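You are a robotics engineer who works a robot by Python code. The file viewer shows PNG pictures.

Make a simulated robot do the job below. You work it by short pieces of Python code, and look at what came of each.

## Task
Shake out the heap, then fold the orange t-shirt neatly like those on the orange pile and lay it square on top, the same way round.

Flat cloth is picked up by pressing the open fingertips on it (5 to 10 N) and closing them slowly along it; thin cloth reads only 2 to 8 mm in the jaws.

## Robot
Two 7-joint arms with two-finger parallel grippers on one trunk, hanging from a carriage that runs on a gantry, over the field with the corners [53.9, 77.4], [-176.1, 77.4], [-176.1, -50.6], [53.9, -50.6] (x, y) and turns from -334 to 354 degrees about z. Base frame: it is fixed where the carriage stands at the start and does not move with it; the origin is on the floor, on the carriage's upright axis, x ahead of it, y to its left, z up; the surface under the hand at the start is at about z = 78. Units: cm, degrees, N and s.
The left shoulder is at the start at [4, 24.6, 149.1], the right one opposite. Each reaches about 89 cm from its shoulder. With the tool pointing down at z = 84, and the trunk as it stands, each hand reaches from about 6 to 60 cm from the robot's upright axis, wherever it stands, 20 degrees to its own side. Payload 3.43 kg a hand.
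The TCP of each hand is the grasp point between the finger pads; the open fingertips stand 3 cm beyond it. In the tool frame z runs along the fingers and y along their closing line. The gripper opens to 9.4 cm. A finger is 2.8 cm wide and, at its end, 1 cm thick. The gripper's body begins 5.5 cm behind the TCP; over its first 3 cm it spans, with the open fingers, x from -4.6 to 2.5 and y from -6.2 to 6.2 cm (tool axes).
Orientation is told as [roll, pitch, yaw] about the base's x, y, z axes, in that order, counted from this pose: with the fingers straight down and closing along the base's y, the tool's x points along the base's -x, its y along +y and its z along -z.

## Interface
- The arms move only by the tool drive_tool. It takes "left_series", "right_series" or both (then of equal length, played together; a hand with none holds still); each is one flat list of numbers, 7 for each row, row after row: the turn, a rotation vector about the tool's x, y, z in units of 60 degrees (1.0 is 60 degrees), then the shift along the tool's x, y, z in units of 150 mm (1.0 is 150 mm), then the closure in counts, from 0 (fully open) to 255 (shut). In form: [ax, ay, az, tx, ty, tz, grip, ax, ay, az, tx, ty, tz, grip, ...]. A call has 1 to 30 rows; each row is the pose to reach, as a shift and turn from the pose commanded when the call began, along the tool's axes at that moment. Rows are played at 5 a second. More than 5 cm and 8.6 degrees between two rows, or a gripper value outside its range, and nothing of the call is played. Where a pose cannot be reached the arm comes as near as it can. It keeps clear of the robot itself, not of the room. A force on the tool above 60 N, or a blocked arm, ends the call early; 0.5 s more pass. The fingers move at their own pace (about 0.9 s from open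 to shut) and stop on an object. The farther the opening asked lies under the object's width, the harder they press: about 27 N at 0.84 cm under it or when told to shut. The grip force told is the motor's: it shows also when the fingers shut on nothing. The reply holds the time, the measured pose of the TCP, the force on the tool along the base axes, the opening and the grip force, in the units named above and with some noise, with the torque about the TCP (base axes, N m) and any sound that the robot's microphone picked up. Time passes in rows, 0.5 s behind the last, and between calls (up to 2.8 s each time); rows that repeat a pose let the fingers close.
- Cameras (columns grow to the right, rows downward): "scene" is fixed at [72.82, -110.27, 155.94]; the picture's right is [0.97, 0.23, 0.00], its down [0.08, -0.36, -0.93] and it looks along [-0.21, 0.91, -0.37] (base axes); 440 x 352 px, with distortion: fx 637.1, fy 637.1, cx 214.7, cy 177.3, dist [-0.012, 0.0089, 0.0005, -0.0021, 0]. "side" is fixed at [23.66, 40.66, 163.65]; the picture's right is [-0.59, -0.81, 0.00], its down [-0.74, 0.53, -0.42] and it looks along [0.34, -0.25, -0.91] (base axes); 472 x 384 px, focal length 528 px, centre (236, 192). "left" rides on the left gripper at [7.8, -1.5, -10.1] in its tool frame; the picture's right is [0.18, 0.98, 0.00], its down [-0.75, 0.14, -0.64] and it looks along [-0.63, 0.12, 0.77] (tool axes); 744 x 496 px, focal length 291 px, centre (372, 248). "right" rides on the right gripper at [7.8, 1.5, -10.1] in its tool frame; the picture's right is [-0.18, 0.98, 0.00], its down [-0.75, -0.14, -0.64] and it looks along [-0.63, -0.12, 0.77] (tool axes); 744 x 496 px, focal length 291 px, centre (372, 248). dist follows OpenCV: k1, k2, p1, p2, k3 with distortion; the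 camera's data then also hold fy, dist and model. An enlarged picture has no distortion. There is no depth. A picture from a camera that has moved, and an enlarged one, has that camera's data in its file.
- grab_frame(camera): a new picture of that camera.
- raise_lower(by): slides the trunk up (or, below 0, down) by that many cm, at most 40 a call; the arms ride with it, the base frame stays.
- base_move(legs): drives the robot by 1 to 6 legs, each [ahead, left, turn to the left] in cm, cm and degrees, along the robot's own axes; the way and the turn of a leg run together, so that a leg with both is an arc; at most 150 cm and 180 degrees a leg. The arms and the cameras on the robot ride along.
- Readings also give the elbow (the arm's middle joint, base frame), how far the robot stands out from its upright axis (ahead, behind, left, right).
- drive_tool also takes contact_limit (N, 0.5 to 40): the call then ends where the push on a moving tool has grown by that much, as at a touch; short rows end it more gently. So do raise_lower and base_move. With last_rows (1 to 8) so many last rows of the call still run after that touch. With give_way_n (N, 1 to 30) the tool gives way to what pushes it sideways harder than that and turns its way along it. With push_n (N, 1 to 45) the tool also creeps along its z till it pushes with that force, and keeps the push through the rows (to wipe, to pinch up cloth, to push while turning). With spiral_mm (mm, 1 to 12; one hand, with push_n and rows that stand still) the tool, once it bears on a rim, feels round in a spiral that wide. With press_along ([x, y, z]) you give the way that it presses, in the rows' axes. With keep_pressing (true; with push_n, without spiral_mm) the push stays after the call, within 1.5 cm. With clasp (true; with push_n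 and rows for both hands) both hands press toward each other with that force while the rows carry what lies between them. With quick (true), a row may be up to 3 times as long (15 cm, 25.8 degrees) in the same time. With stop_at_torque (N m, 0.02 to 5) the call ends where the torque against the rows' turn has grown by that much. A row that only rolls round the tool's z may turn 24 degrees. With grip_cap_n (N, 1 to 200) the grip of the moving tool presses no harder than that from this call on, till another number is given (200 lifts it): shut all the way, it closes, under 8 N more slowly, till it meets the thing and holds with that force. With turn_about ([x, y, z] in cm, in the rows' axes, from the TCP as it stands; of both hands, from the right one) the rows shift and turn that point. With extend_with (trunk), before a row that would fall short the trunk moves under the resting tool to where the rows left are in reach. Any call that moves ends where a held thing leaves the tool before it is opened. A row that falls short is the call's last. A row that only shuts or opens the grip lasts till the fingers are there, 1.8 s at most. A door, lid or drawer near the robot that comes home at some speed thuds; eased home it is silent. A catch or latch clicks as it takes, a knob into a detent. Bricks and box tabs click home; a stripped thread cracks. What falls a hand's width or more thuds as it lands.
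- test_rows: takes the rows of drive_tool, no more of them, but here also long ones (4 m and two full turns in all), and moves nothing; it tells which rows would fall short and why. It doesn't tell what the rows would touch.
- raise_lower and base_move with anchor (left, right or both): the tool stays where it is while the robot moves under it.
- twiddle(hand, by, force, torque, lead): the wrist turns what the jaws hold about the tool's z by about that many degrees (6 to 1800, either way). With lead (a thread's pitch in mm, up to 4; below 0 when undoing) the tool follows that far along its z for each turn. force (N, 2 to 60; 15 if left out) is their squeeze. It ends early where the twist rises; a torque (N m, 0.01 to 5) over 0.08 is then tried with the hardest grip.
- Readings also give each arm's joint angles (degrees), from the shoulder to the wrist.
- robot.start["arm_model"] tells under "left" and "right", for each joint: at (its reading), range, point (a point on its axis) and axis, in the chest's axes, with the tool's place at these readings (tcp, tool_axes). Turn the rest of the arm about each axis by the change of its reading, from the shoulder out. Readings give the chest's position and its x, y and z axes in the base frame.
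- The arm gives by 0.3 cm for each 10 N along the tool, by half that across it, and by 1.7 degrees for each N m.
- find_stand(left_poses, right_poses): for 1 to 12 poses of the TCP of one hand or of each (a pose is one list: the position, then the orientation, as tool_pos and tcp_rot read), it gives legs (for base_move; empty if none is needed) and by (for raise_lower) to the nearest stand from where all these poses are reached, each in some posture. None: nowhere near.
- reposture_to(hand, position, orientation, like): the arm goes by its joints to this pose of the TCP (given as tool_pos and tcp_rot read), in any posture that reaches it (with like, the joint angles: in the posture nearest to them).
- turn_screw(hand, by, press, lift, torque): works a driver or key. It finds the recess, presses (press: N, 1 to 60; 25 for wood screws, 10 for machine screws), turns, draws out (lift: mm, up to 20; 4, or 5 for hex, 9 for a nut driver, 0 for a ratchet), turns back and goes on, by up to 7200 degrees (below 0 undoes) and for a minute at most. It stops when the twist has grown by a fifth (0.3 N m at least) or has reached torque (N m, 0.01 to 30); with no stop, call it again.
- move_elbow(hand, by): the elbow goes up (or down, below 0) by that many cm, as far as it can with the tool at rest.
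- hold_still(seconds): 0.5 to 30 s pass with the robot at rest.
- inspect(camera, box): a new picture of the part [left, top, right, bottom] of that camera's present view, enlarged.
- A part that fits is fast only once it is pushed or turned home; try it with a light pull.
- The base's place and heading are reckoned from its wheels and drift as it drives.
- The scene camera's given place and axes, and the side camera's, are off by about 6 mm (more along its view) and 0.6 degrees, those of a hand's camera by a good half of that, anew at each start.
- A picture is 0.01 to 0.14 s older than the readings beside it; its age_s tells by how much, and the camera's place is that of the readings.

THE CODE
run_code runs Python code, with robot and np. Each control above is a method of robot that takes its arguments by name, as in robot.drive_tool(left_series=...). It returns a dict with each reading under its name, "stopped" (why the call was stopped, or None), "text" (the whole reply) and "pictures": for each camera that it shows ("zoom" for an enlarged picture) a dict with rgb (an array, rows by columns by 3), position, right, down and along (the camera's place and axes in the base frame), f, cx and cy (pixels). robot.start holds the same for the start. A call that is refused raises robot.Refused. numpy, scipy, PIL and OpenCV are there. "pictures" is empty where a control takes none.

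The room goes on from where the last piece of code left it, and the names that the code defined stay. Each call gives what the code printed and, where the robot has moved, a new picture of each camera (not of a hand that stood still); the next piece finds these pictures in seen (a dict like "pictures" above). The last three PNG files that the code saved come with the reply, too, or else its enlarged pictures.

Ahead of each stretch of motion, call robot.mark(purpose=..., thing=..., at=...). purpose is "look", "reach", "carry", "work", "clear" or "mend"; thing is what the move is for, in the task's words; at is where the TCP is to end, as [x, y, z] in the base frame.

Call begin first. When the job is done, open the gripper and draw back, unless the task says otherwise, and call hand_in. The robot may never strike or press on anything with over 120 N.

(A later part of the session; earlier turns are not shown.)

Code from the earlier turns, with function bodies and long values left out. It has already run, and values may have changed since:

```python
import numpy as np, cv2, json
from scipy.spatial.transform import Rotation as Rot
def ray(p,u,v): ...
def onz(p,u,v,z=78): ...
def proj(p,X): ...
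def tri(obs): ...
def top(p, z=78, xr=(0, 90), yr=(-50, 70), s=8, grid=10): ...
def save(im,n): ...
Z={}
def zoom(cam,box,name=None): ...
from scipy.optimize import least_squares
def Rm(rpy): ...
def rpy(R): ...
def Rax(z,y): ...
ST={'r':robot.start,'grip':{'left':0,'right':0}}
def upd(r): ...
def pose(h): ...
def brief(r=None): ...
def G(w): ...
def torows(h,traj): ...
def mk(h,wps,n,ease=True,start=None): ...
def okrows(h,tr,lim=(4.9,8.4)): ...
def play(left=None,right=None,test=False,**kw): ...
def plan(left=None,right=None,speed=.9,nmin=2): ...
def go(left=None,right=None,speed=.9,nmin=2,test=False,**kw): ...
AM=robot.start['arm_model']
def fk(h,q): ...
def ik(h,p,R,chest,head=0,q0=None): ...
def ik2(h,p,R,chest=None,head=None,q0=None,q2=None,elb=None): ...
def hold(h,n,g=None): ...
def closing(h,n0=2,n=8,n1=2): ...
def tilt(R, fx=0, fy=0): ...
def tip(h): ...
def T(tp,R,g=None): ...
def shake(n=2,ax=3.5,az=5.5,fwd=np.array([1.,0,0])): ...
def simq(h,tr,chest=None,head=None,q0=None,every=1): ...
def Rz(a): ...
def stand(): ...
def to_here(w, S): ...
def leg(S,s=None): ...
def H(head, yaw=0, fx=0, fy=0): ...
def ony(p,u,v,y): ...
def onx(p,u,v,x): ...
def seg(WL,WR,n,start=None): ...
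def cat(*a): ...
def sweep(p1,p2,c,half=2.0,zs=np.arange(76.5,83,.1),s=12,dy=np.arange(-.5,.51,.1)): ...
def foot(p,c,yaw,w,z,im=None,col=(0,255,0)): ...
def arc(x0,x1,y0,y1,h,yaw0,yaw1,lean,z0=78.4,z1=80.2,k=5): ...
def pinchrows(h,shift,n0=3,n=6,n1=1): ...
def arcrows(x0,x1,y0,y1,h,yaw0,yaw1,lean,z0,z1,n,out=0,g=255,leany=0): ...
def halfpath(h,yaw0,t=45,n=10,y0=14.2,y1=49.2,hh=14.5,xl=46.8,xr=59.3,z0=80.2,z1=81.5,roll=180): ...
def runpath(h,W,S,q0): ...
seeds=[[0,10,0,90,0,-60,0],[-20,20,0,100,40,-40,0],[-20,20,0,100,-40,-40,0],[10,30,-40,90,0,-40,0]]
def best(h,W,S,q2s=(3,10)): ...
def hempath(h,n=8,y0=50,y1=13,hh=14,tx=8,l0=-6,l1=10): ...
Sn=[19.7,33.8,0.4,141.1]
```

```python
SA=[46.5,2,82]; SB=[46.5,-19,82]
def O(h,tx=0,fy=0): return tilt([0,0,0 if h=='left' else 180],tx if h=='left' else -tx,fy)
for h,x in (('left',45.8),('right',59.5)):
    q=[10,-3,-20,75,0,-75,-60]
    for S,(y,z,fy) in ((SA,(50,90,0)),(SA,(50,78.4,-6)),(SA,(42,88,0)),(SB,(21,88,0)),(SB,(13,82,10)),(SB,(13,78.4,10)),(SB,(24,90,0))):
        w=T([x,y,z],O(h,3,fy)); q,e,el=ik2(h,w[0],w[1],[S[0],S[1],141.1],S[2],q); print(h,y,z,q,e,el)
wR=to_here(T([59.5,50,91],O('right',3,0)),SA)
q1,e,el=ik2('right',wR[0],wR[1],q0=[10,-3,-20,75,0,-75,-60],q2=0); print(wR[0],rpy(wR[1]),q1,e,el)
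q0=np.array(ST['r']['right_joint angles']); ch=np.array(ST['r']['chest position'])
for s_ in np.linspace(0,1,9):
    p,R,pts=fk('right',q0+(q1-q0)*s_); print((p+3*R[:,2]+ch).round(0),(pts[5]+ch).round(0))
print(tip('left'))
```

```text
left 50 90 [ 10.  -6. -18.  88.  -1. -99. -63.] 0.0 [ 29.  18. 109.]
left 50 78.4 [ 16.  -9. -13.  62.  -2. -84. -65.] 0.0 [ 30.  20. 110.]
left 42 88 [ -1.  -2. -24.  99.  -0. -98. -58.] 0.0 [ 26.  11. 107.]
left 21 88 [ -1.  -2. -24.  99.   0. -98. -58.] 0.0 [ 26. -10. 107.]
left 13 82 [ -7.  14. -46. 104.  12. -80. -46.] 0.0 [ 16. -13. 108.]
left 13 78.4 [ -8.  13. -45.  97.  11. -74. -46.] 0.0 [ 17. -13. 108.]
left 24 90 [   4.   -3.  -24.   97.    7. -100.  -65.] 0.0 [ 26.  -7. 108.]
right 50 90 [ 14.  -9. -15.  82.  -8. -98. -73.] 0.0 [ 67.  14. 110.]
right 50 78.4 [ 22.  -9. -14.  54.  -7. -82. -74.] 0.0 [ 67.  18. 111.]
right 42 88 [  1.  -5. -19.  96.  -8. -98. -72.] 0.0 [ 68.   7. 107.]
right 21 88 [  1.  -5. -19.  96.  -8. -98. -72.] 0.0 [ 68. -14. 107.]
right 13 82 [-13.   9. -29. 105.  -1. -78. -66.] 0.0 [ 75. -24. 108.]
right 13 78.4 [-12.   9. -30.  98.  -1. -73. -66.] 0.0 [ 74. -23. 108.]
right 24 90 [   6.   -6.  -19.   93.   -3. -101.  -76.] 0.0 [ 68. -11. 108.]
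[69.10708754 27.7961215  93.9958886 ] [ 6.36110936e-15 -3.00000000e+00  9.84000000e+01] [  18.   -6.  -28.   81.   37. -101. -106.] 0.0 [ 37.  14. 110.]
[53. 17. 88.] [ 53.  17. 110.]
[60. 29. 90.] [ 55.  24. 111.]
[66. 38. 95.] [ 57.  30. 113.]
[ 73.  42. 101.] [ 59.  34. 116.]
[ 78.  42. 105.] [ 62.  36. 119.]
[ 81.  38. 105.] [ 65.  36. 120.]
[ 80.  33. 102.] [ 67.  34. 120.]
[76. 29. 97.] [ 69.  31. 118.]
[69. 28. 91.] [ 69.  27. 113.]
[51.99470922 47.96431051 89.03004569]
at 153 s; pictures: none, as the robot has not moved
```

```python
def swivel(h,p,R,q0,zs):
    ch=np.array(ST['r']['chest position']); C=Rz(stand()[2]); pc=C.T@(p-ch); Rc=C.T@R; rg=np.array(AM[h]['range']); q=np.array(q0,float)
    for z in zs:
        def f(x):
            a,B,pts=fk(h,x); return np.r_[a-pc,Rot.from_matrix(B@Rc.T).as_rotvec()*30,(x-q)*.001,(pts[3][2]+ch[2]-z)*.3]
        s=least_squares(f,np.clip(q,rg[:,0]+2.1,rg[:,1]-2.1),bounds=(rg[:,0]+2,rg[:,1]-2)); q=s.x
        print(z,q.round(0),np.linalg.norm(s.fun[:6]).round(2),(C@fk(h,q)[2][3]+ch).round(0))
    return q
wR=T([69,27.3,87],tilt([0,0,98],16,0),G(3.4))
o=simq('right',plan(right=[wR])['right']); print(o[-1])
q=swivel('right',wR[0],wR[1],o[-1][0],[128,124,120,116,113,111,110,109])
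wL=to_here(T([45.8,50,87],O('left',3,0),G(3.4)),SA); print(wL[0],rpy(wL[1]))
go(left=[wL],right=[wR],test=True)
```

```text
(array([  71.,   17., -110.,   84.,  -55.,  -30.,   56.]), 0.0, array([ 55.,   2., 129.]))
128 [  68.   18. -106.   83.  -57.  -32.   53.] 0.0 [ 54.   2. 128.]
124 [ 59.  20. -92.  82. -62. -40.  44.] 0.0 [ 52.   1. 124.]
120 [ 48.  20. -76.  81. -65. -49.  35.] 0.0 [ 49.   0. 120.]
116 [ 38.  18. -60.  81. -66. -60.  23.] 0.0 [ 45.   1. 116.]
113 [ 29.  15. -46.  82. -63. -68.   9.] 0.0 [ 42.   3. 113.]
111 [ 22.  12. -38.  83. -56. -74.  -5.] 0.0 [ 39.   4. 111.]
110 [ 18.  10. -34.  85. -48. -77. -17.] 0.0 [ 37.   5. 110.]
109 [ 14.   8. -31.  87. -32. -80. -34.] 0.0 [ 35.   6. 109.]
[67.05987768 41.65979954 89.9958886 ] [  0.   -3.  -81.6]
every row is in reach
at 153 s; pictures: scene, side
```

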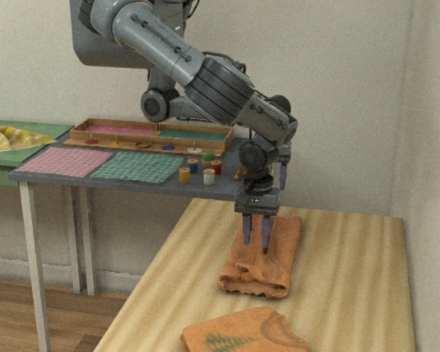

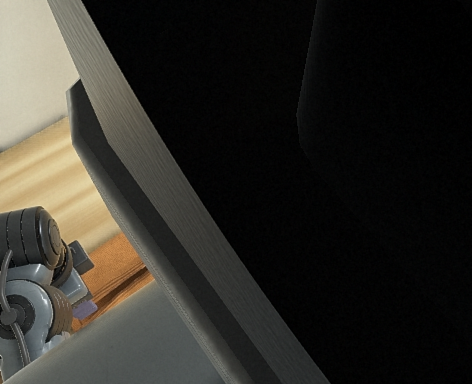

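```python
robot.mark(purpose='reach',thing='hem of the orange t-shirt',at=[59.5,50,81.4])
r=go(left=[wL],right=[wR]); 
ez=r['right_elbow'][2]; print(r['right_elbow'])
r=upd(robot.move_elbow(hand='right',by=float(109-ez))); brief(); print(r['right_elbow'],r['left_elbow'])
```

```text
[54.7, 2.2, 128.9]
t 157.1 stopped None
  left [67.1, 41.72, 90.02] [0.2, -3.0, -81.5] F [0.0, -0.7, -0.1] w 3.55 ff 0.0 q [10.1, -6.1, -16.7, 84.0, -3.5, -94.0, -60.7]
  right [68.13, 27.34, 89.86] [-15.8, 2.0, 97.8] F [0.4, -0.6, 0.3] w 3.33 ff 0.1 q [16.7, 9.0, -32.8, 85.6, -43.2, -78.1, -22.2]
  base [19.71, 33.8, 0.4] chest [19.69, 33.81, 141.18]
[36.0, 5.6, 109.6] [32.4, 54.0, 108.6]
at 157 s; pictures: scene, right, left, side
```

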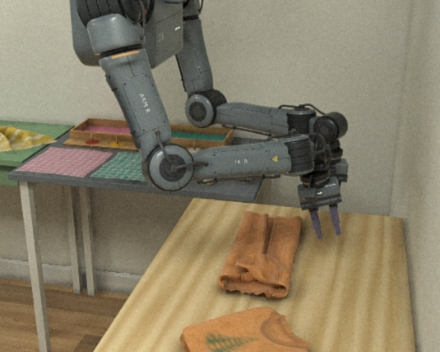

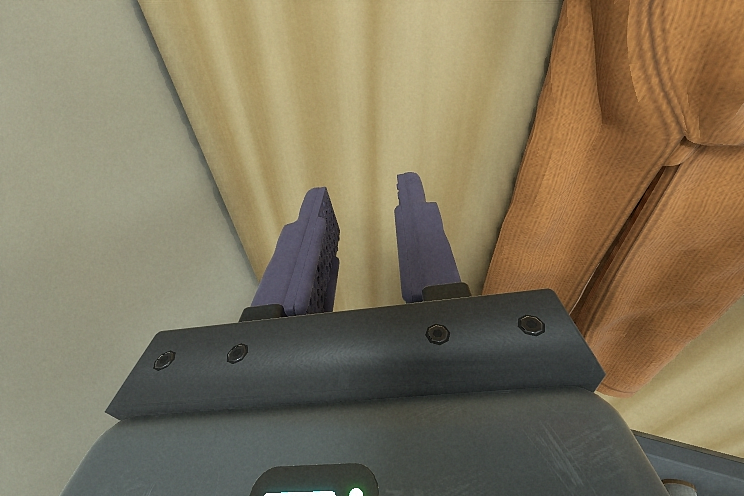

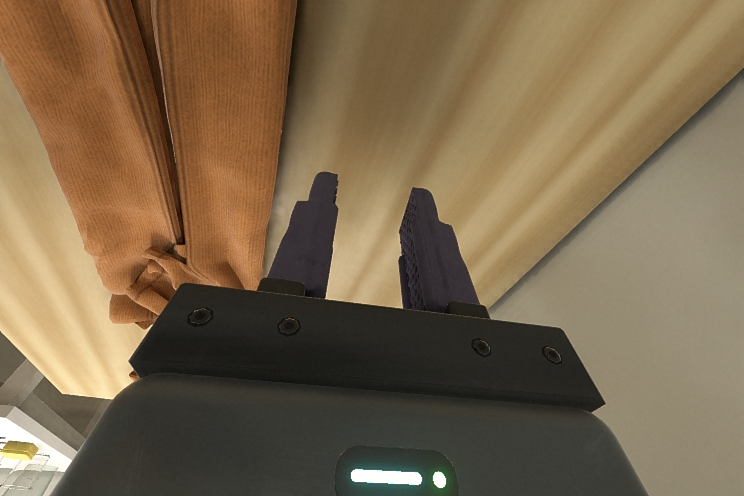

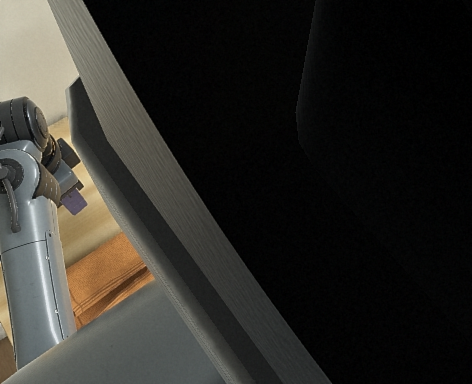

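```python
def foldW(h,tx):
    x=45.8 if h=='left' else 59.5
    A=[T([x,50,83],O(h,tx,-4),G(3.4)),T([x,50,78.4],O(h,tx,-6),G(3.4)),T([x,48,84],O(h,tx,0),255),T([x,42,89],O(h,tx,6),255)]
    B=[T([x,15,86],O(h,tx,10),255),T([x,13,82],O(h,tx,10),255),T([x,12.6,78.4],O(h,tx,10),G(5)),T([x,16,86],O(h,tx,10),255),T([x,26,91],O(h,tx,12),255)]
    return [to_here(w,SA) for w in A]+[to_here(w,SB) for w in B]
for tx in (3,5):
    Tt=plan(left=foldW('left',tx),right=foldW('right',tx),speed=1); n=len(Tt['left']); print(tx,n)
    t=play(test=True,**{h:x[:30] for h,x in Tt.items()})
    for h in Tt:
        o=simq(h,Tt[h]); print(h,[int(x[0][1]) for x in o])
print(leg(SA))
```

```text
3 19
every row is in reach
left [-7, -8, -8, -8, -6, -4, -1, 3, 9, 14, 15, 14, 14, 13, 12, 9, 7, 4, 4]
right [7, 2, -3, -5, -4, -3, -5, -8, -8, -2, 8, 17, 20, 16, 7, 2, -2, -4, -4]
5 19
every row is in reach
left [-7, -8, -9, -9, -7, -5, -2, 2, 7, 12, 14, 13, 13, 12, 10, 8, 5, 3, 2]
right [7, 2, -3, -5, -4, -3, -5, -9, -11, -5, 7, 16, 19, 15, 5, -1, -4, -6, -6]
[-0.8599890908480536, -45.306128920522305, 81.6]
at 157 s; pictures: scene, side
```

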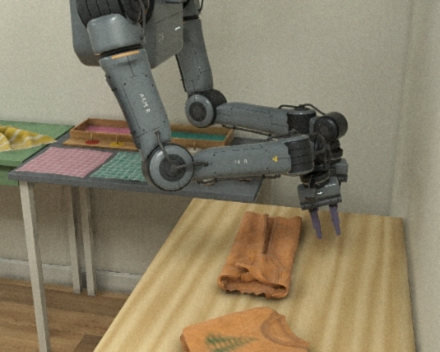

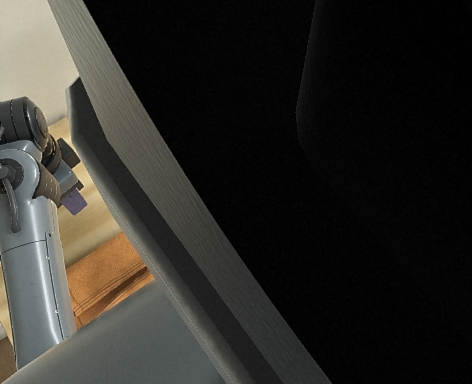

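```python
SA=[43.2,3,77]; SB=[43.2,-19,77]
Tt=plan(left=foldW('left',3),right=foldW('right',3),speed=1)
t=play(test=True,**{h:x[:30] for h,x in Tt.items()})
for h in Tt: print(h,[int(x[0][1]) for x in simq(h,Tt[h])])
if 'short' not in t['text']:
    robot.mark(purpose='reach',thing='hem of the orange t-shirt',at=[59.5,50,81.4])
    r=upd(robot.base_move(legs=[leg(SA)])); brief(); print(r['right_elbow'],r['stands out'])
```

```text
every row is in reach
left [-6, -7, -8, -8, -6, -3, 0, 4, 10, 14, 15, 14, 14, 14, 12, 10, 8, 6, 5]
right [7, 2, -3, -5, -5, -4, -5, -8, -10, -5, 7, 15, 19, 14, 4, -1, -4, -5, -5]
t 160.8 stopped None
  left [47.48, 49.87, 90.0] [0.1, -3.0, -6.2] F [-0.5, -1.5, 0.1] w 3.55 ff 0.0 q [10.1, -6.1, -16.7, 84.0, -3.5, -94.0, -60.7]
  right [61.64, 47.23, 89.83] [-15.9, 1.9, 173.1] F [0.6, 1.8, 2.2] w 3.33 ff 0.0 q [16.8, 9.1, -32.9, 85.6, -43.2, -78.0, -22.1]
  base [43.05, 1.85, 75.5] chest [43.17, 2.0, 141.18]
   ['cut short: leg 1']
[74.6, 10.7, 109.6] [52.0, 9.0, 31.0, 36.0]
at 161 s; pictures: scene, right, left, side
```

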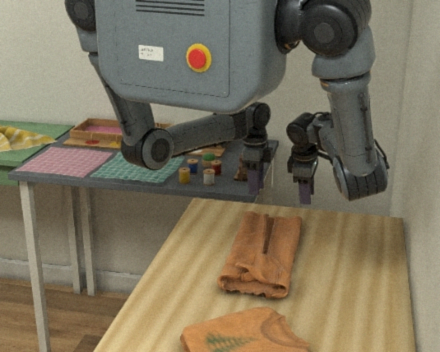

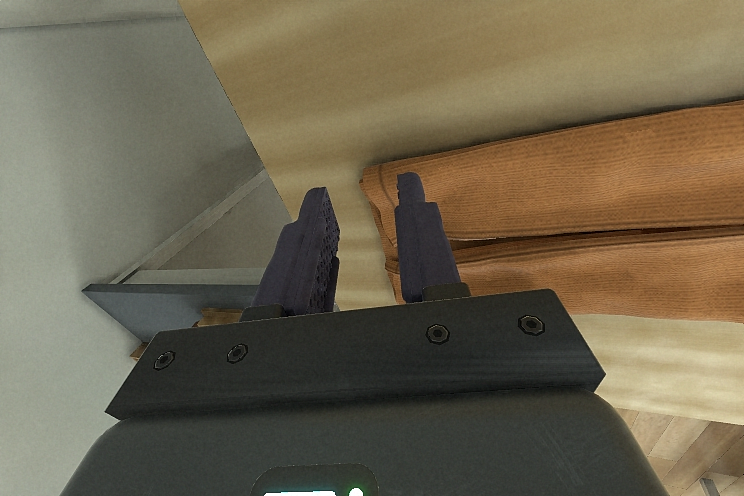

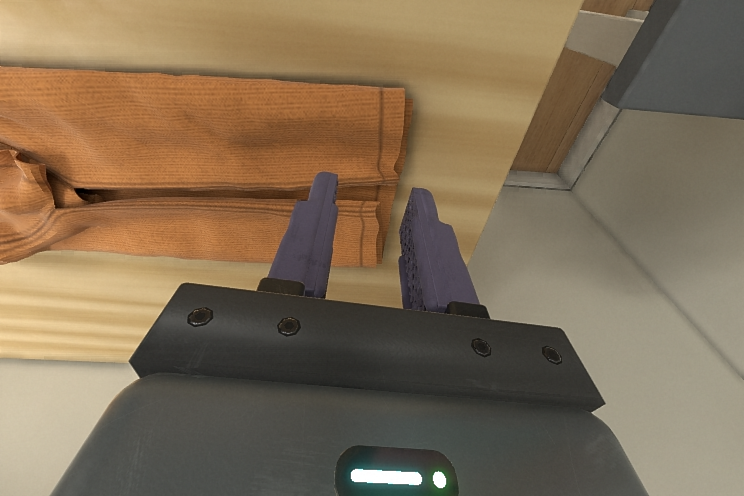

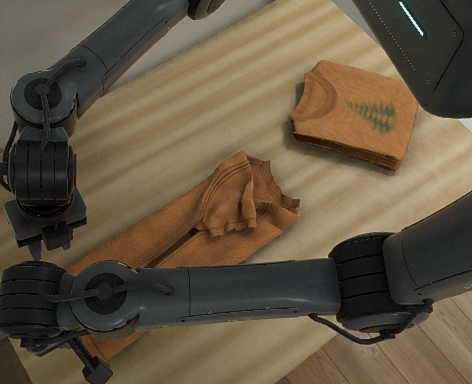

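```python
Z['l']=zoom('left',[220,60,480,280]); Z['r']=zoom('right',[330,130,520,310])
a=top(Z['l'],z=79,xr=(40,66),yr=(42,58),s=26,grid=2); b=top(Z['r'],z=79,xr=(40,66),yr=(42,58),s=26,grid=2)
save(np.hstack([a,b]),'a.png')
Z['a2']=zoom('side',[60,130,320,380]); save(top(Z['a2'],z=79.5,xr=(38,68),yr=(4,58),s=18,grid=2),'b.png')
Z['b']=zoom('scene',[205,205,325,305],'c.png')
```

```text
at 161 s; pictures: a.png, b.png, c.png
```

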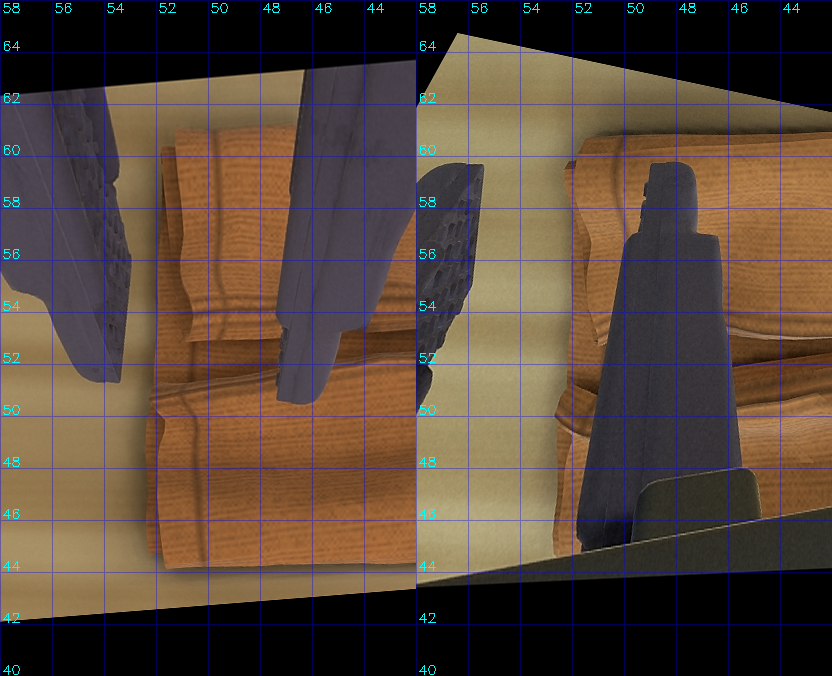

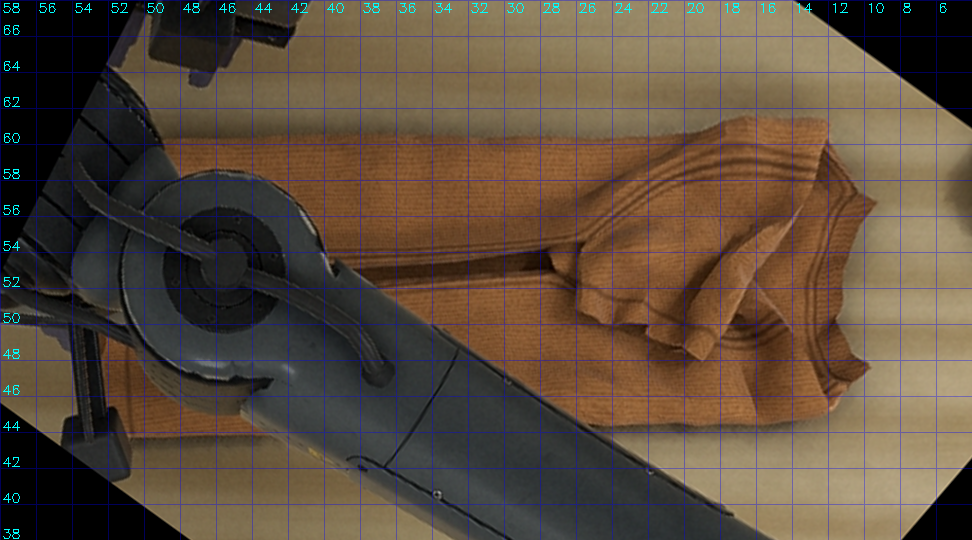

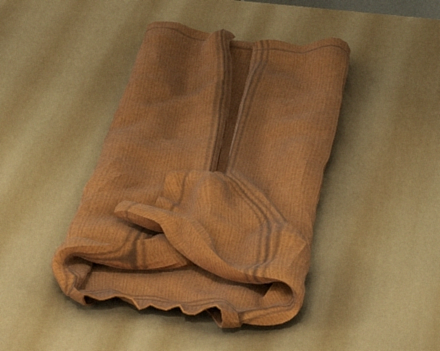

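```python
WL=[T([46.1,51.2,82.5],O('left',4,-4),G(3.9)),T([46.1,51.2,78.7],O('left',4,-5))]
WR=[T([58.9,51.0,82.5],O('right',4,-4),G(3.9)),T([58.9,51.0,78.7],O('right',4,-5))]
t=go(left=WL,right=WR,speed=.6,test=True)
if 'short' not in t['text']:
    robot.mark(purpose='reach',thing='pinch the hem of the orange t-shirt',at=[59.1,51.2,81.4])
    r=go(left=WL,right=WR,speed=.6); brief()
    r=play(left=pinchrows('left',[0,-1.6,0]),right=pinchrows('right',[0,-1.6,0]),push_n=6); brief()
```

```text
every row is in reach
t 162.9 stopped None
  left [45.95, 51.44, 81.7] [-5.0, -4.2, 0.4] F [-0.2, -1.2, 0.2] w 3.87 ff 0.4 q [14.9, -8.2, -8.9, 64.3, -3.4, -83.0, -61.1]
  right [59.09, 51.27, 81.67] [5.0, -3.8, 180.0] F [0.9, -0.6, 1.8] w 3.9 ff 0.0 q [37.0, -7.5, -24.3, 32.4, -40.1, -69.0, -43.3]
  base [43.07, 1.84, 75.5] chest [43.21, 1.99, 141.18]
   ["left joints allow a turn about the tool's z of: [260.0, -30.0]", "right joints allow a turn about the tool's z of: [100.0, -150.0]"]
t 165.3 stopped None
  left [46.01, 50.04, 81.32] [-4.8, -4.2, 0.1] F [0.1, 0.8, 5.3] w 0.77 ff 7.6 q [12.4, -8.0, -10.1, 66.7, -3.4, -82.9, -60.6]
  right [59.06, 49.85, 81.36] [4.7, -3.9, -179.9] F [0.3, -0.1, 7.4] w 0.7 ff 5.0 q [33.2, -5.9, -24.5, 38.7, -43.1, -70.6, -40.2]
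  base [43.07, 1.84, 75.5] chest [43.22, 2.06, 141.18]
   ["left joints allow a turn about the tool's z of: [260.0, -30.0]", "right joints allow a turn about the tool's z of: [100.0, -230.0]"]
at 165 s; pictures: scene, right, left, side
```

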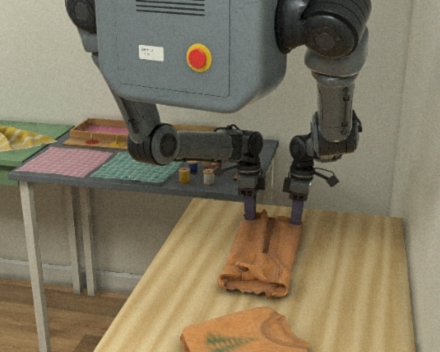

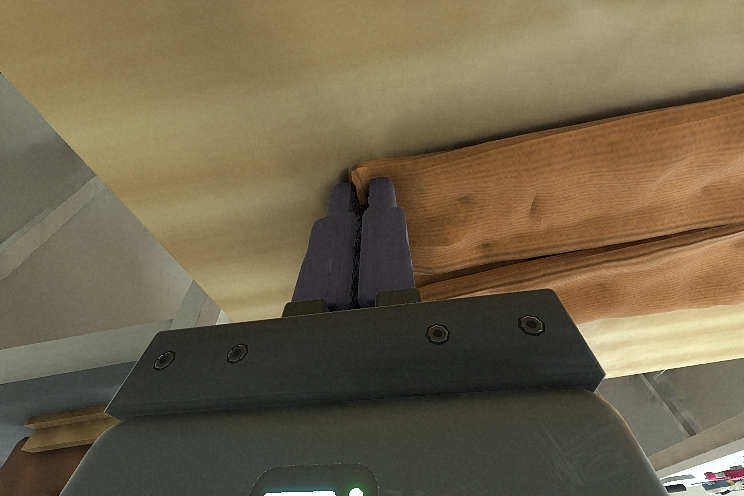

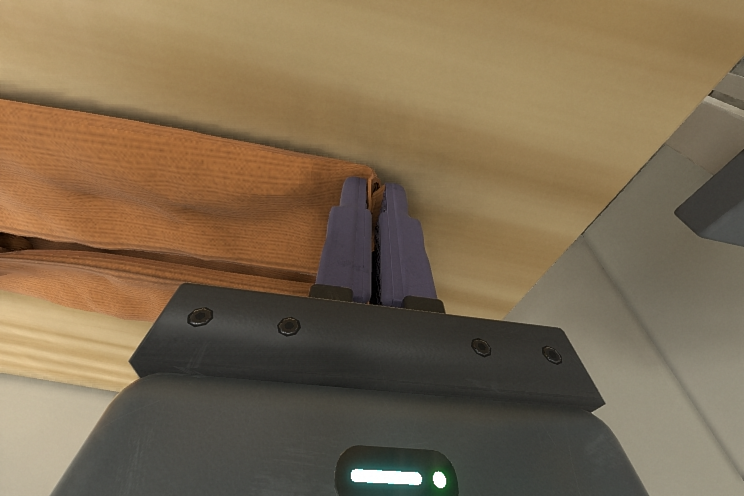

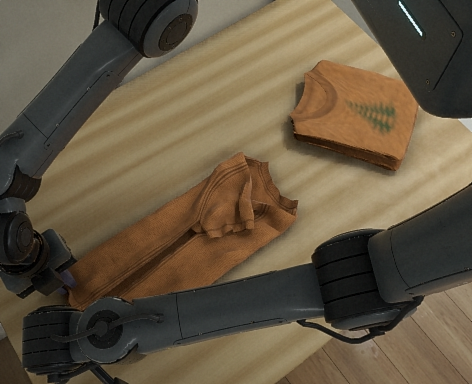

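```python
WL=[T([46.1,49,82.5],O('left',4,-2),255),T([46.2,46,86.5],O('left',4,2)),T([46.3,41.5,89],O('left',4,5))]
WR=[T([58.9,48.9,82.5],O('right',4,-2),255),T([59,45.9,86.5],O('right',4,2)),T([59.1,41.5,89],O('right',4,5))]
C=seg(WL,WR,10); t=play(test=True,**C)
if 'short' not in t['text']:
    robot.mark(purpose='work',thing='fold the orange t-shirt in half, hem to shoulders',at=[59.3,13,85.5])
    r=play(**C); brief(); print(r['right_elbow'])
    Z['b']=zoom('scene',[200,170,340,305],'c.png')
```

```text
every row is in reach
t 168.3 stopped None
  left [46.11, 40.95, 91.66] [4.9, -3.9, 0.0] F [-1.0, -0.3, -1.3] w 0.61 ff 4.2 q [-3.5, 2.4, -27.8, 104.6, 0.5, -94.1, -47.9]
  right [59.29, 41.02, 91.76] [-4.3, -4.1, -179.9] F [0.1, 0.9, 0.2] w 0.35 ff 27.2 q [0.9, -7.2, -14.1, 96.5, -29.0, -95.6, -61.5]
  base [43.07, 1.84, 75.5] chest [43.2, 1.98, 141.17]
   ["left joints allow a turn about the tool's z of: [170.0, -270.0]", "right joints allow a turn about the tool's z of: [310.0, -70.0]"]
[64.1, 4.4, 107.7]
at 169 s; pictures: scene, right, left, side, c.png
```

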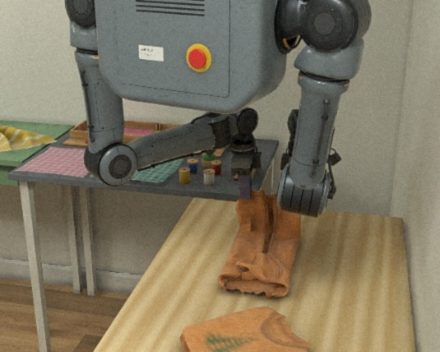

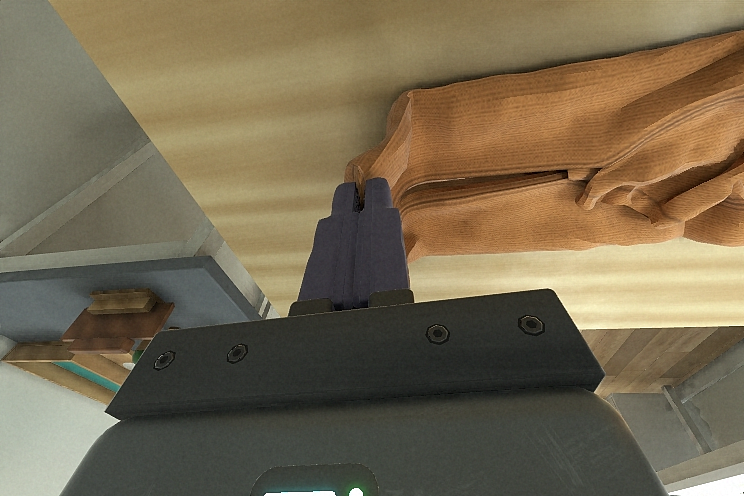

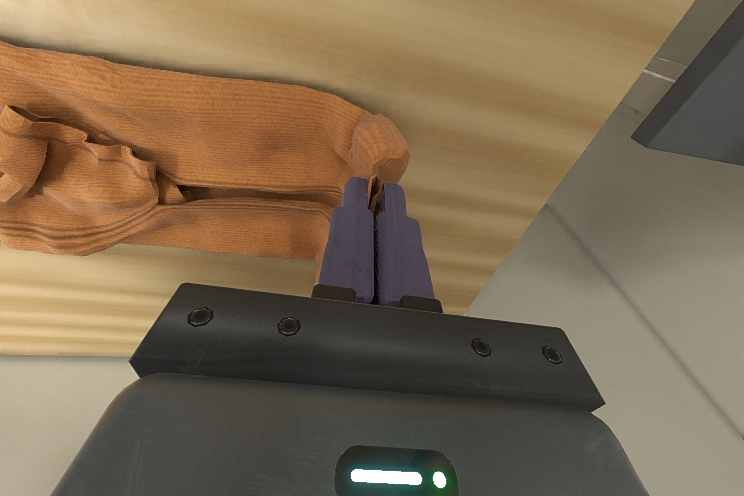

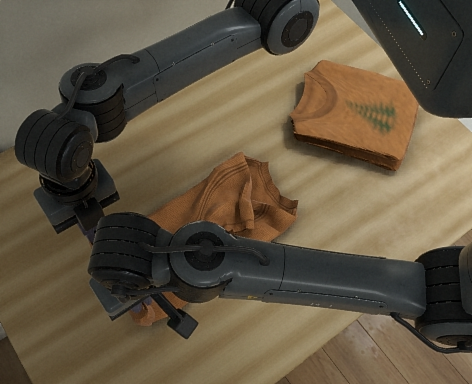

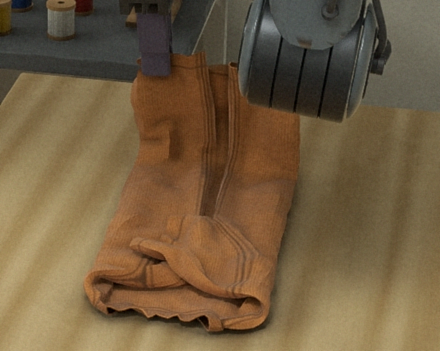

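```python
s=stand(); SB=[s[0],s[1]-21,s[2]]
r=upd(robot.base_move(legs=[leg(SB)])); brief(); print(tip('left'),tip('right'))
Z['b']=zoom('scene',[200,190,330,305],'c.png')
```

```text
t 171.1 stopped None
  left [46.07, 19.91, 91.68] [4.8, -3.9, 0.1] F [-0.3, -1.0, -0.7] w 0.61 ff 3.7 q [-3.5, 2.3, -27.7, 104.5, 0.4, -94.2, -48.0]
  right [59.25, 19.95, 91.74] [-4.7, -4.2, -179.8] F [0.5, 0.9, 1.3] w 0.35 ff 26.4 q [0.7, -7.1, -14.2, 96.7, -29.1, -95.1, -61.5]
  base [43.12, -19.16, 75.8] chest [43.2, -19.12, 141.17]
[46.27289181 20.16138803 88.69744422] [59.0301675  20.19504966 88.75811732]
at 171 s; pictures: scene, right, left, side, c.png
```

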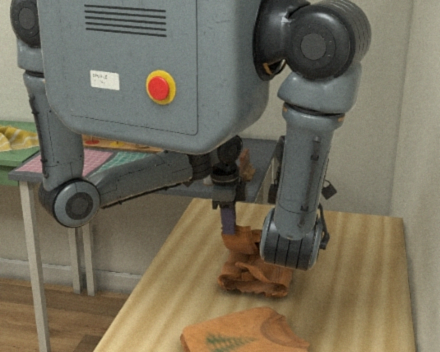

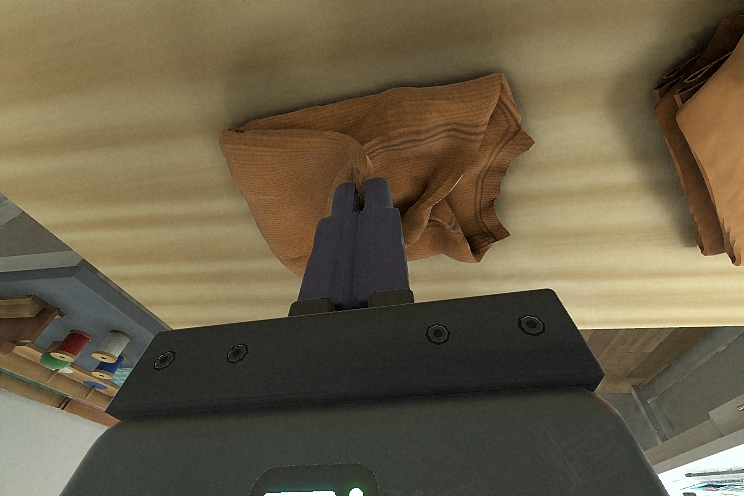

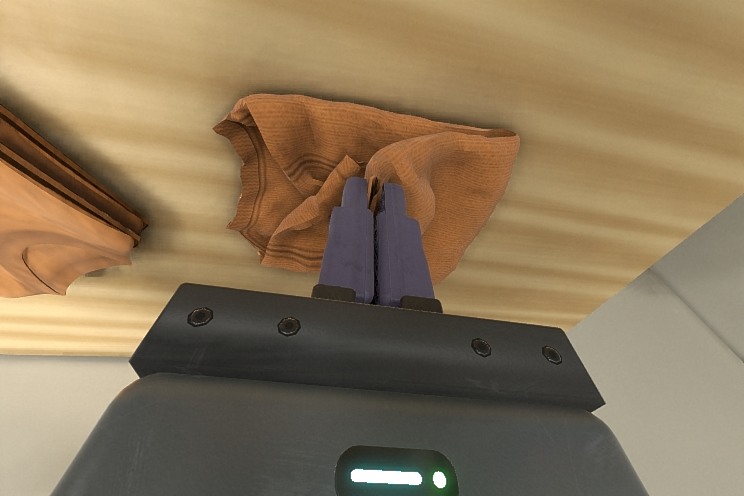

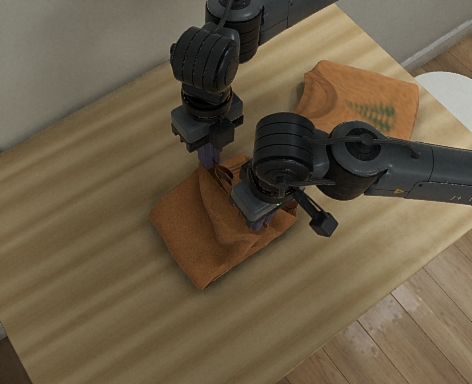

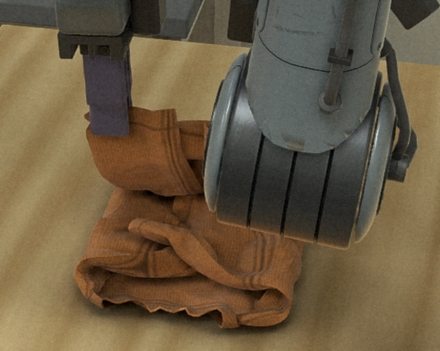

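```python
L,R_=seen['left'],seen['right']
print('collar near',tri([(L,213,129),(R_,510,235)]),'far',tri([(L,226,227),(R_,535,143)]))
print('sh near',tri([(L,246,96),(R_,478,262)]),'far',tri([(L,262,265),(R_,503,72)]))
print('fold',onz(L,519,137,79),onz(R_,219,135,79))
a=top(L,z=79.8,xr=(40,66),yr=(6,36),s=20,grid=2); b=top(R_,z=79.8,xr=(40,66),yr=(6,36),s=20,grid=2)
save(np.hstack([a,b]),'a.png')
print('pile collar L',tri([(L,133,262),(R_,675,97)]))
```

```text
collar near (array([47.65,  9.82, 80.23]), array([0.01, 0.01])) far (array([56.6 ,  9.39, 80.31]), array([0.04, 0.04]))
sh near (array([44.87, 12.5 , 80.83]), array([0.11, 0.11])) far (array([61.55, 12.1 , 80.17]), array([0.06, 0.06]))
fold [45.02431309 32.68979082 79.        ] [60.37137925 33.08842246 79.        ]
pile collar L (array([59.26,  2.75, 82.6 ]), array([0.49, 0.49]))
at 171 s; pictures: a.png
```

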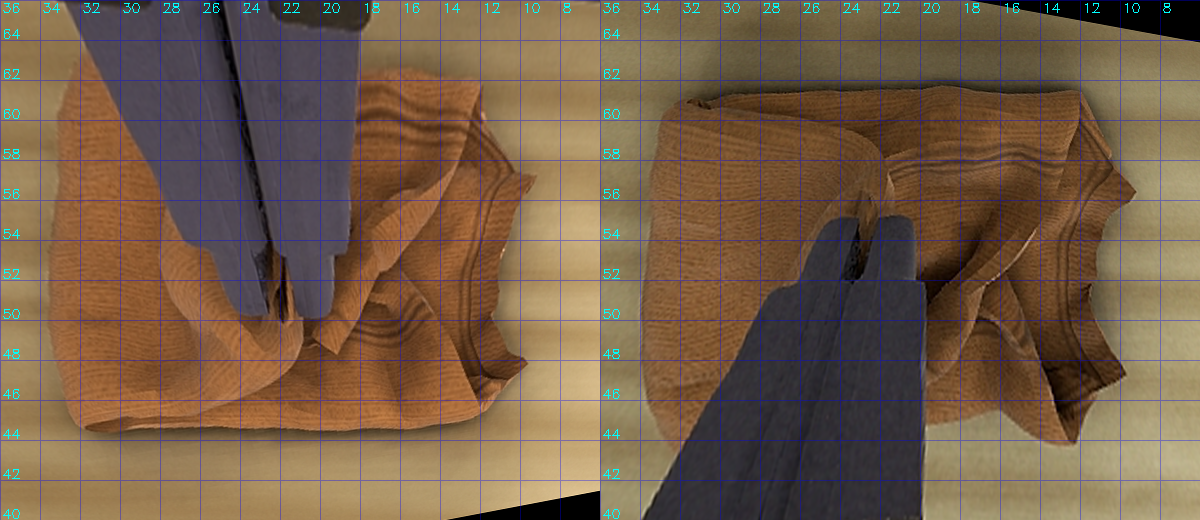

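```python
WL=[T([46.2,16.3,86.6],O('left',4,8)),T([46.2,13.4,82.3],O('left',4,12))]
WR=[T([59.2,16.2,86.6],O('right',4,8)),T([59.4,13.1,82.3],O('right',4,12))]
C=seg(WL,WR,8); t=play(test=True,**C); print([x[2] for x in simq('right',C['right'])][-1])
if 'short' not in t['text']:
    r=play(**C); brief(); print(r['right_elbow'])
    Z['b']=zoom('scene',[200,215,320,310],'c.png'); Z['a2']=zoom('side',[130,130,320,310],'b.png')
```

```text
every row is in reach
[ 72. -25. 108.]
t 173.2 stopped None
  left [46.0, 12.76, 85.27] [11.8, -3.9, -0.3] F [0.1, -1.1, -0.4] w 0.64 ff 3.6 q [-4.3, 17.1, -49.0, 103.8, 7.4, -79.4, -31.5]
  right [59.63, 12.44, 85.18] [-11.9, -4.1, -179.5] F [-0.5, 0.2, 1.1] w 0.35 ff 26.1 q [-9.7, 10.0, -25.9, 102.3, -24.4, -75.5, -52.4]
  base [43.12, -19.2, 75.8] chest [43.2, -19.15, 141.17]
   ["left joints allow a turn about the tool's z of: [290.0, -140.0]", "right joints allow a turn about the tool's z of: [140.0, -240.0]"]
[71.7, -25.3, 107.6]
at 173 s; pictures: scene, right, left, side, c.png, b.png
```

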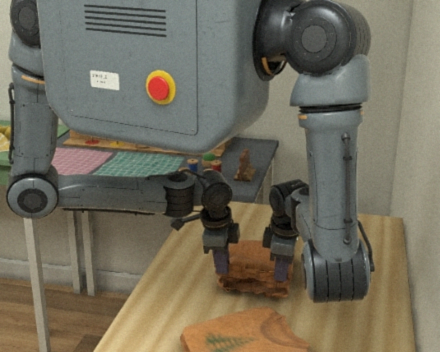

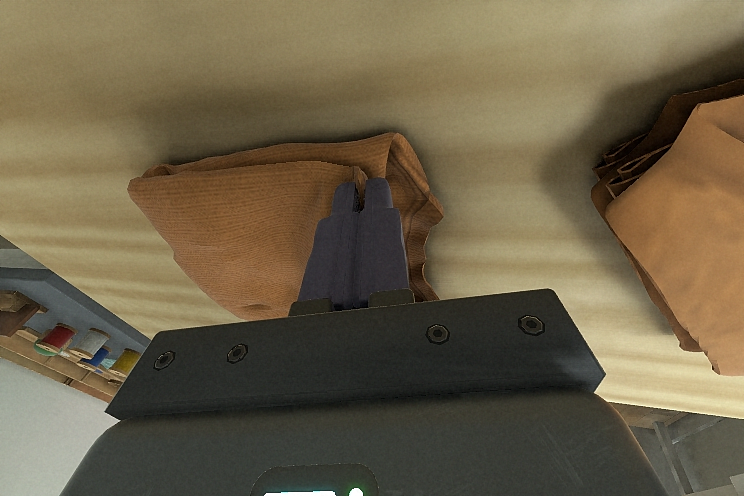

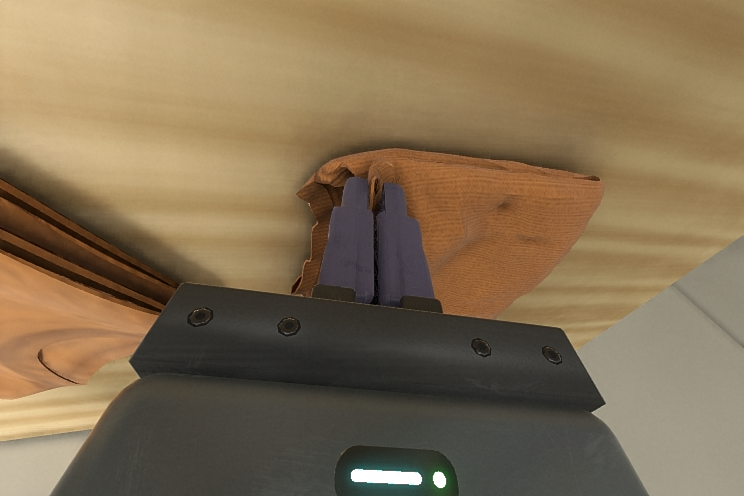

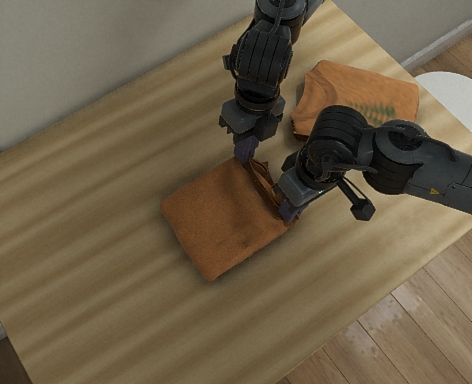

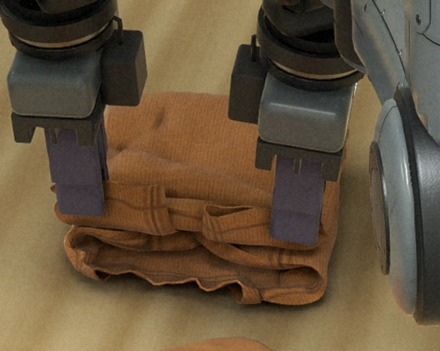

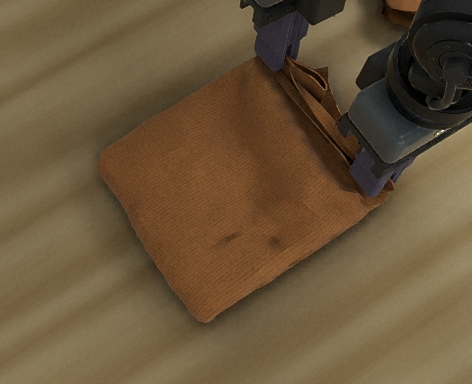

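```python
L,R_=seen['left'],seen['right']
print('sh',onz(L,333,158,80.8).round(1),onz(R_,397,134,80.2).round(1),'collar',onz(L,297,194,80.2).round(1),onz(R_,443,213,80.3).round(1),'fold',onz(L,602,183,79.2).round(1),onz(R_,128,187,79.2).round(1))
Z['l']=zoom('left',[270,130,450,250],'a.png'); Z['r']=zoom('right',[290,115,470,235],'b.png')
print(tip('left'),tip('right'))
```

```text
sh [44.7 11.4 80.8] [62.  11.6 80.2] collar [47.4  9.7 80.2] [57.   9.5 80.3] fold [45.7 31.8 79.2] [59.6 33.  79.2]
[46.20294331 13.37243395 82.34019819] [59.41472697 13.05675745 82.2519857 ]
at 173 s; pictures: a.png, b.png
```

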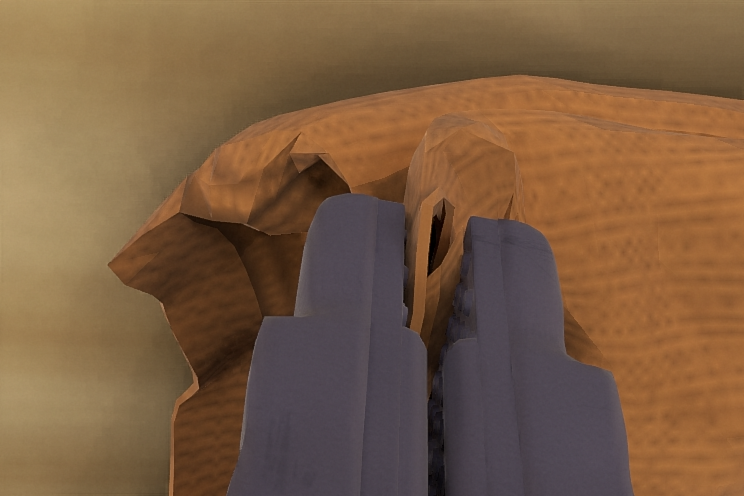

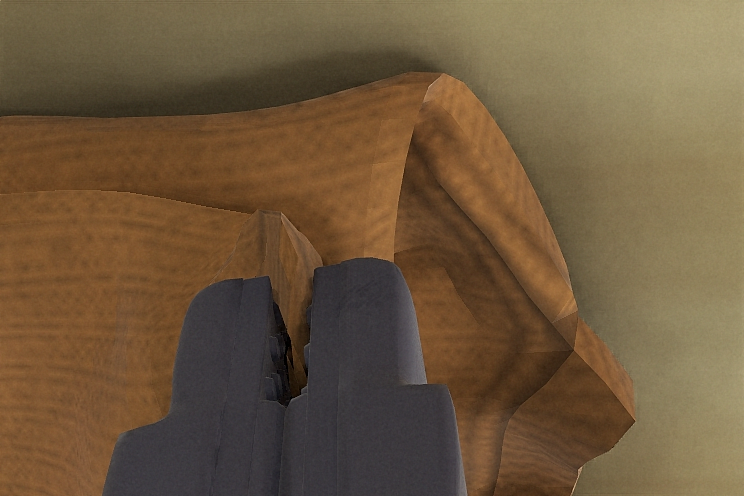

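```python
Ol,Or=O('left',4,11),O('right',4,11)
A={'left':[T([46.2,13.1,82.4],Ol,G(1.5)),T([46.1,12.8,82.5],Ol,G(3)),T([45.9,12.5,82.6],Ol,G(4.5)),T([45.8,12.3,82.6],Ol,G(5.2)),T([45.8,12.3,82.5],Ol,G(5.2))],
   'right':[T([59.4,12.9,82.4],Or,G(1.5)),T([59.5,12.6,82.5],Or,G(3)),T([59.7,12.4,82.6],Or,G(4.5)),T([59.8,12.2,82.6],Or,G(5.2)),T([59.8,12.2,82.5],Or,G(5.2))]}
B=seg([T([45.8,12.3,79.1],Ol)],[T([59.8,12.2,79.1],Or)],5,A)
C=cat(A,B); t=play(test=True,**C)
if 'short' not in t['text']:
    robot.mark(purpose='reach',thing='open end of the folded t-shirt, all layers',at=[60,11.6,81.8])
    r=play(**C); brief()
    Z['l']=zoom('left',[250,120,490,280],'a.png'); Z['r']=zoom('right',[250,110,490,270],'b.png'); Z['b']=zoom('scene',[200,215,320,310],'c.png')
```

```text
every row is in reach
t 175.7 stopped None
  left [45.58, 11.73, 81.99] [11.4, -4.0, -0.6] F [0.3, -0.2, 0.9] w 5.18 ff 0.0 q [-5.2, 17.0, -49.6, 99.2, 7.1, -74.3, -30.9]
  right [60.04, 11.68, 82.09] [-11.1, -3.9, -179.5] F [0.9, 0.0, 2.1] w 5.22 ff 0.1 q [-8.7, 12.2, -28.5, 97.7, -22.2, -71.0, -51.8]
  base [43.12, -19.2, 75.8] chest [43.21, -19.15, 141.17]
   ["left joints allow a turn about the tool's z of: [280.0, -120.0]", "right joints allow a turn about the tool's z of: [120.0, -240.0]"]
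at 176 s; pictures: scene, right, left, side, a.png, b.png, c.png
```

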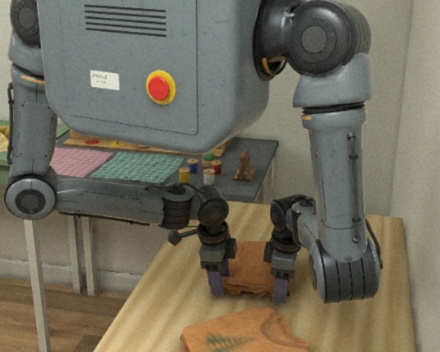

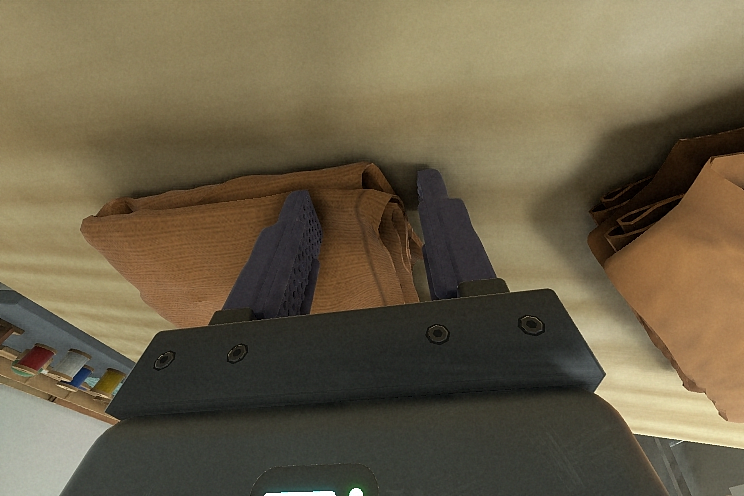

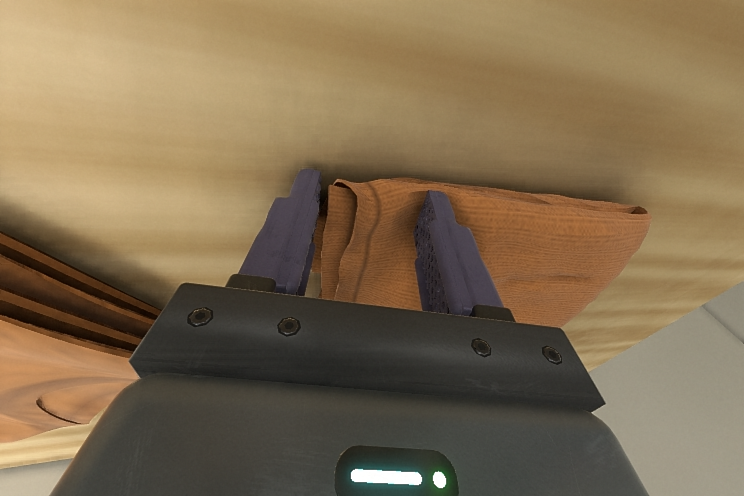

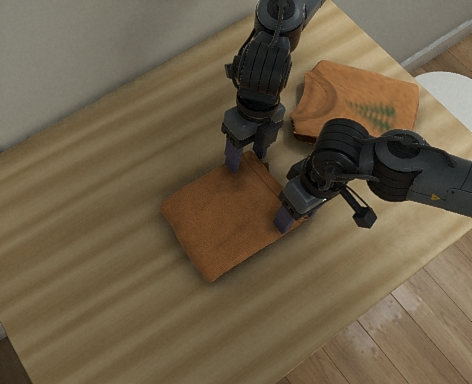

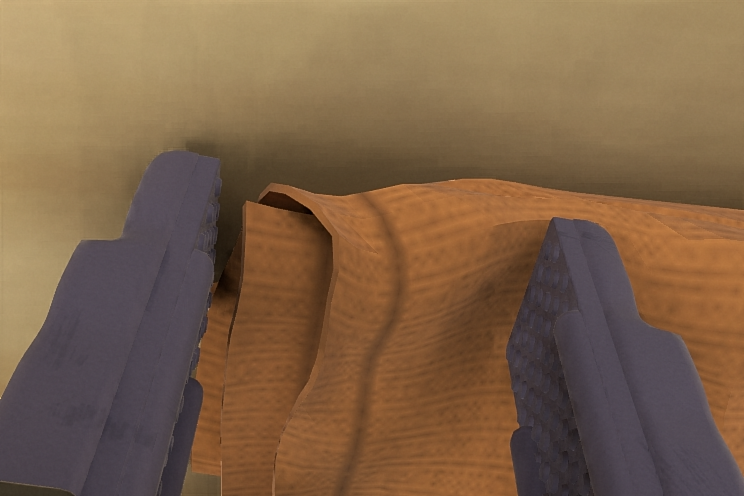

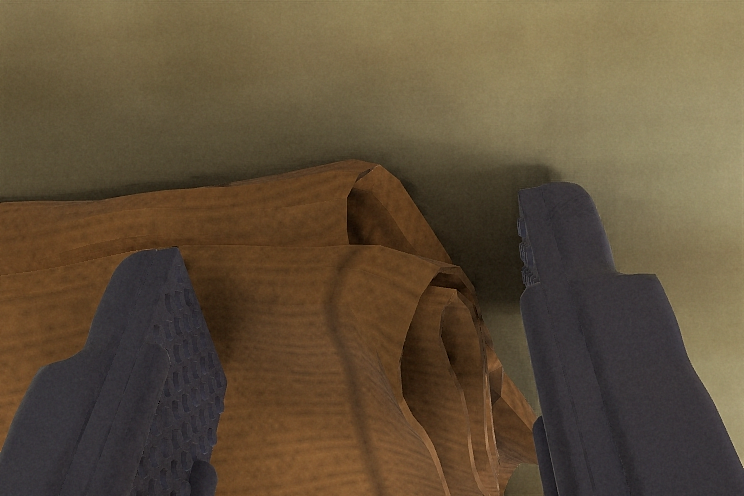

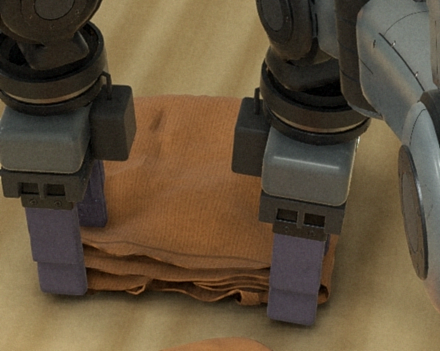

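```python
r=play(left=pinchrows('left',[0,2.1,-.25],n0=3,n=8,n1=1),right=pinchrows('right',[0,2.1,-.25],n0=3,n=8,n1=1),push_n=7); brief()
Z['l']=zoom('left',[250,120,490,280],'a.png'); Z['r']=zoom('right',[250,110,490,270],'b.png'); Z['b']=zoom('scene',[200,215,320,310],'c.png')
```

```text
t 178.6 stopped None
  left [45.73, 13.87, 81.77] [11.5, -4.1, -0.3] F [-0.9, -2.9, 8.3] w 0.9 ff 27.4 q [-4.5, 15.0, -46.1, 96.9, 4.6, -73.8, -31.9]
  right [59.98, 13.84, 81.71] [-11.1, -3.8, -179.7] F [1.2, -2.0, 8.9] w 0.74 ff 24.2 q [-5.5, 10.6, -28.6, 93.8, -22.4, -70.7, -52.0]
  base [43.12, -19.2, 75.8] chest [43.22, -19.16, 141.17]
   ["left joints allow a turn about the tool's z of: [280.0, -110.0]", "right joints allow a turn about the tool's z of: [110.0, -240.0]"]
at 179 s; pictures: scene, right, left, side, a.png, b.png, c.png
```

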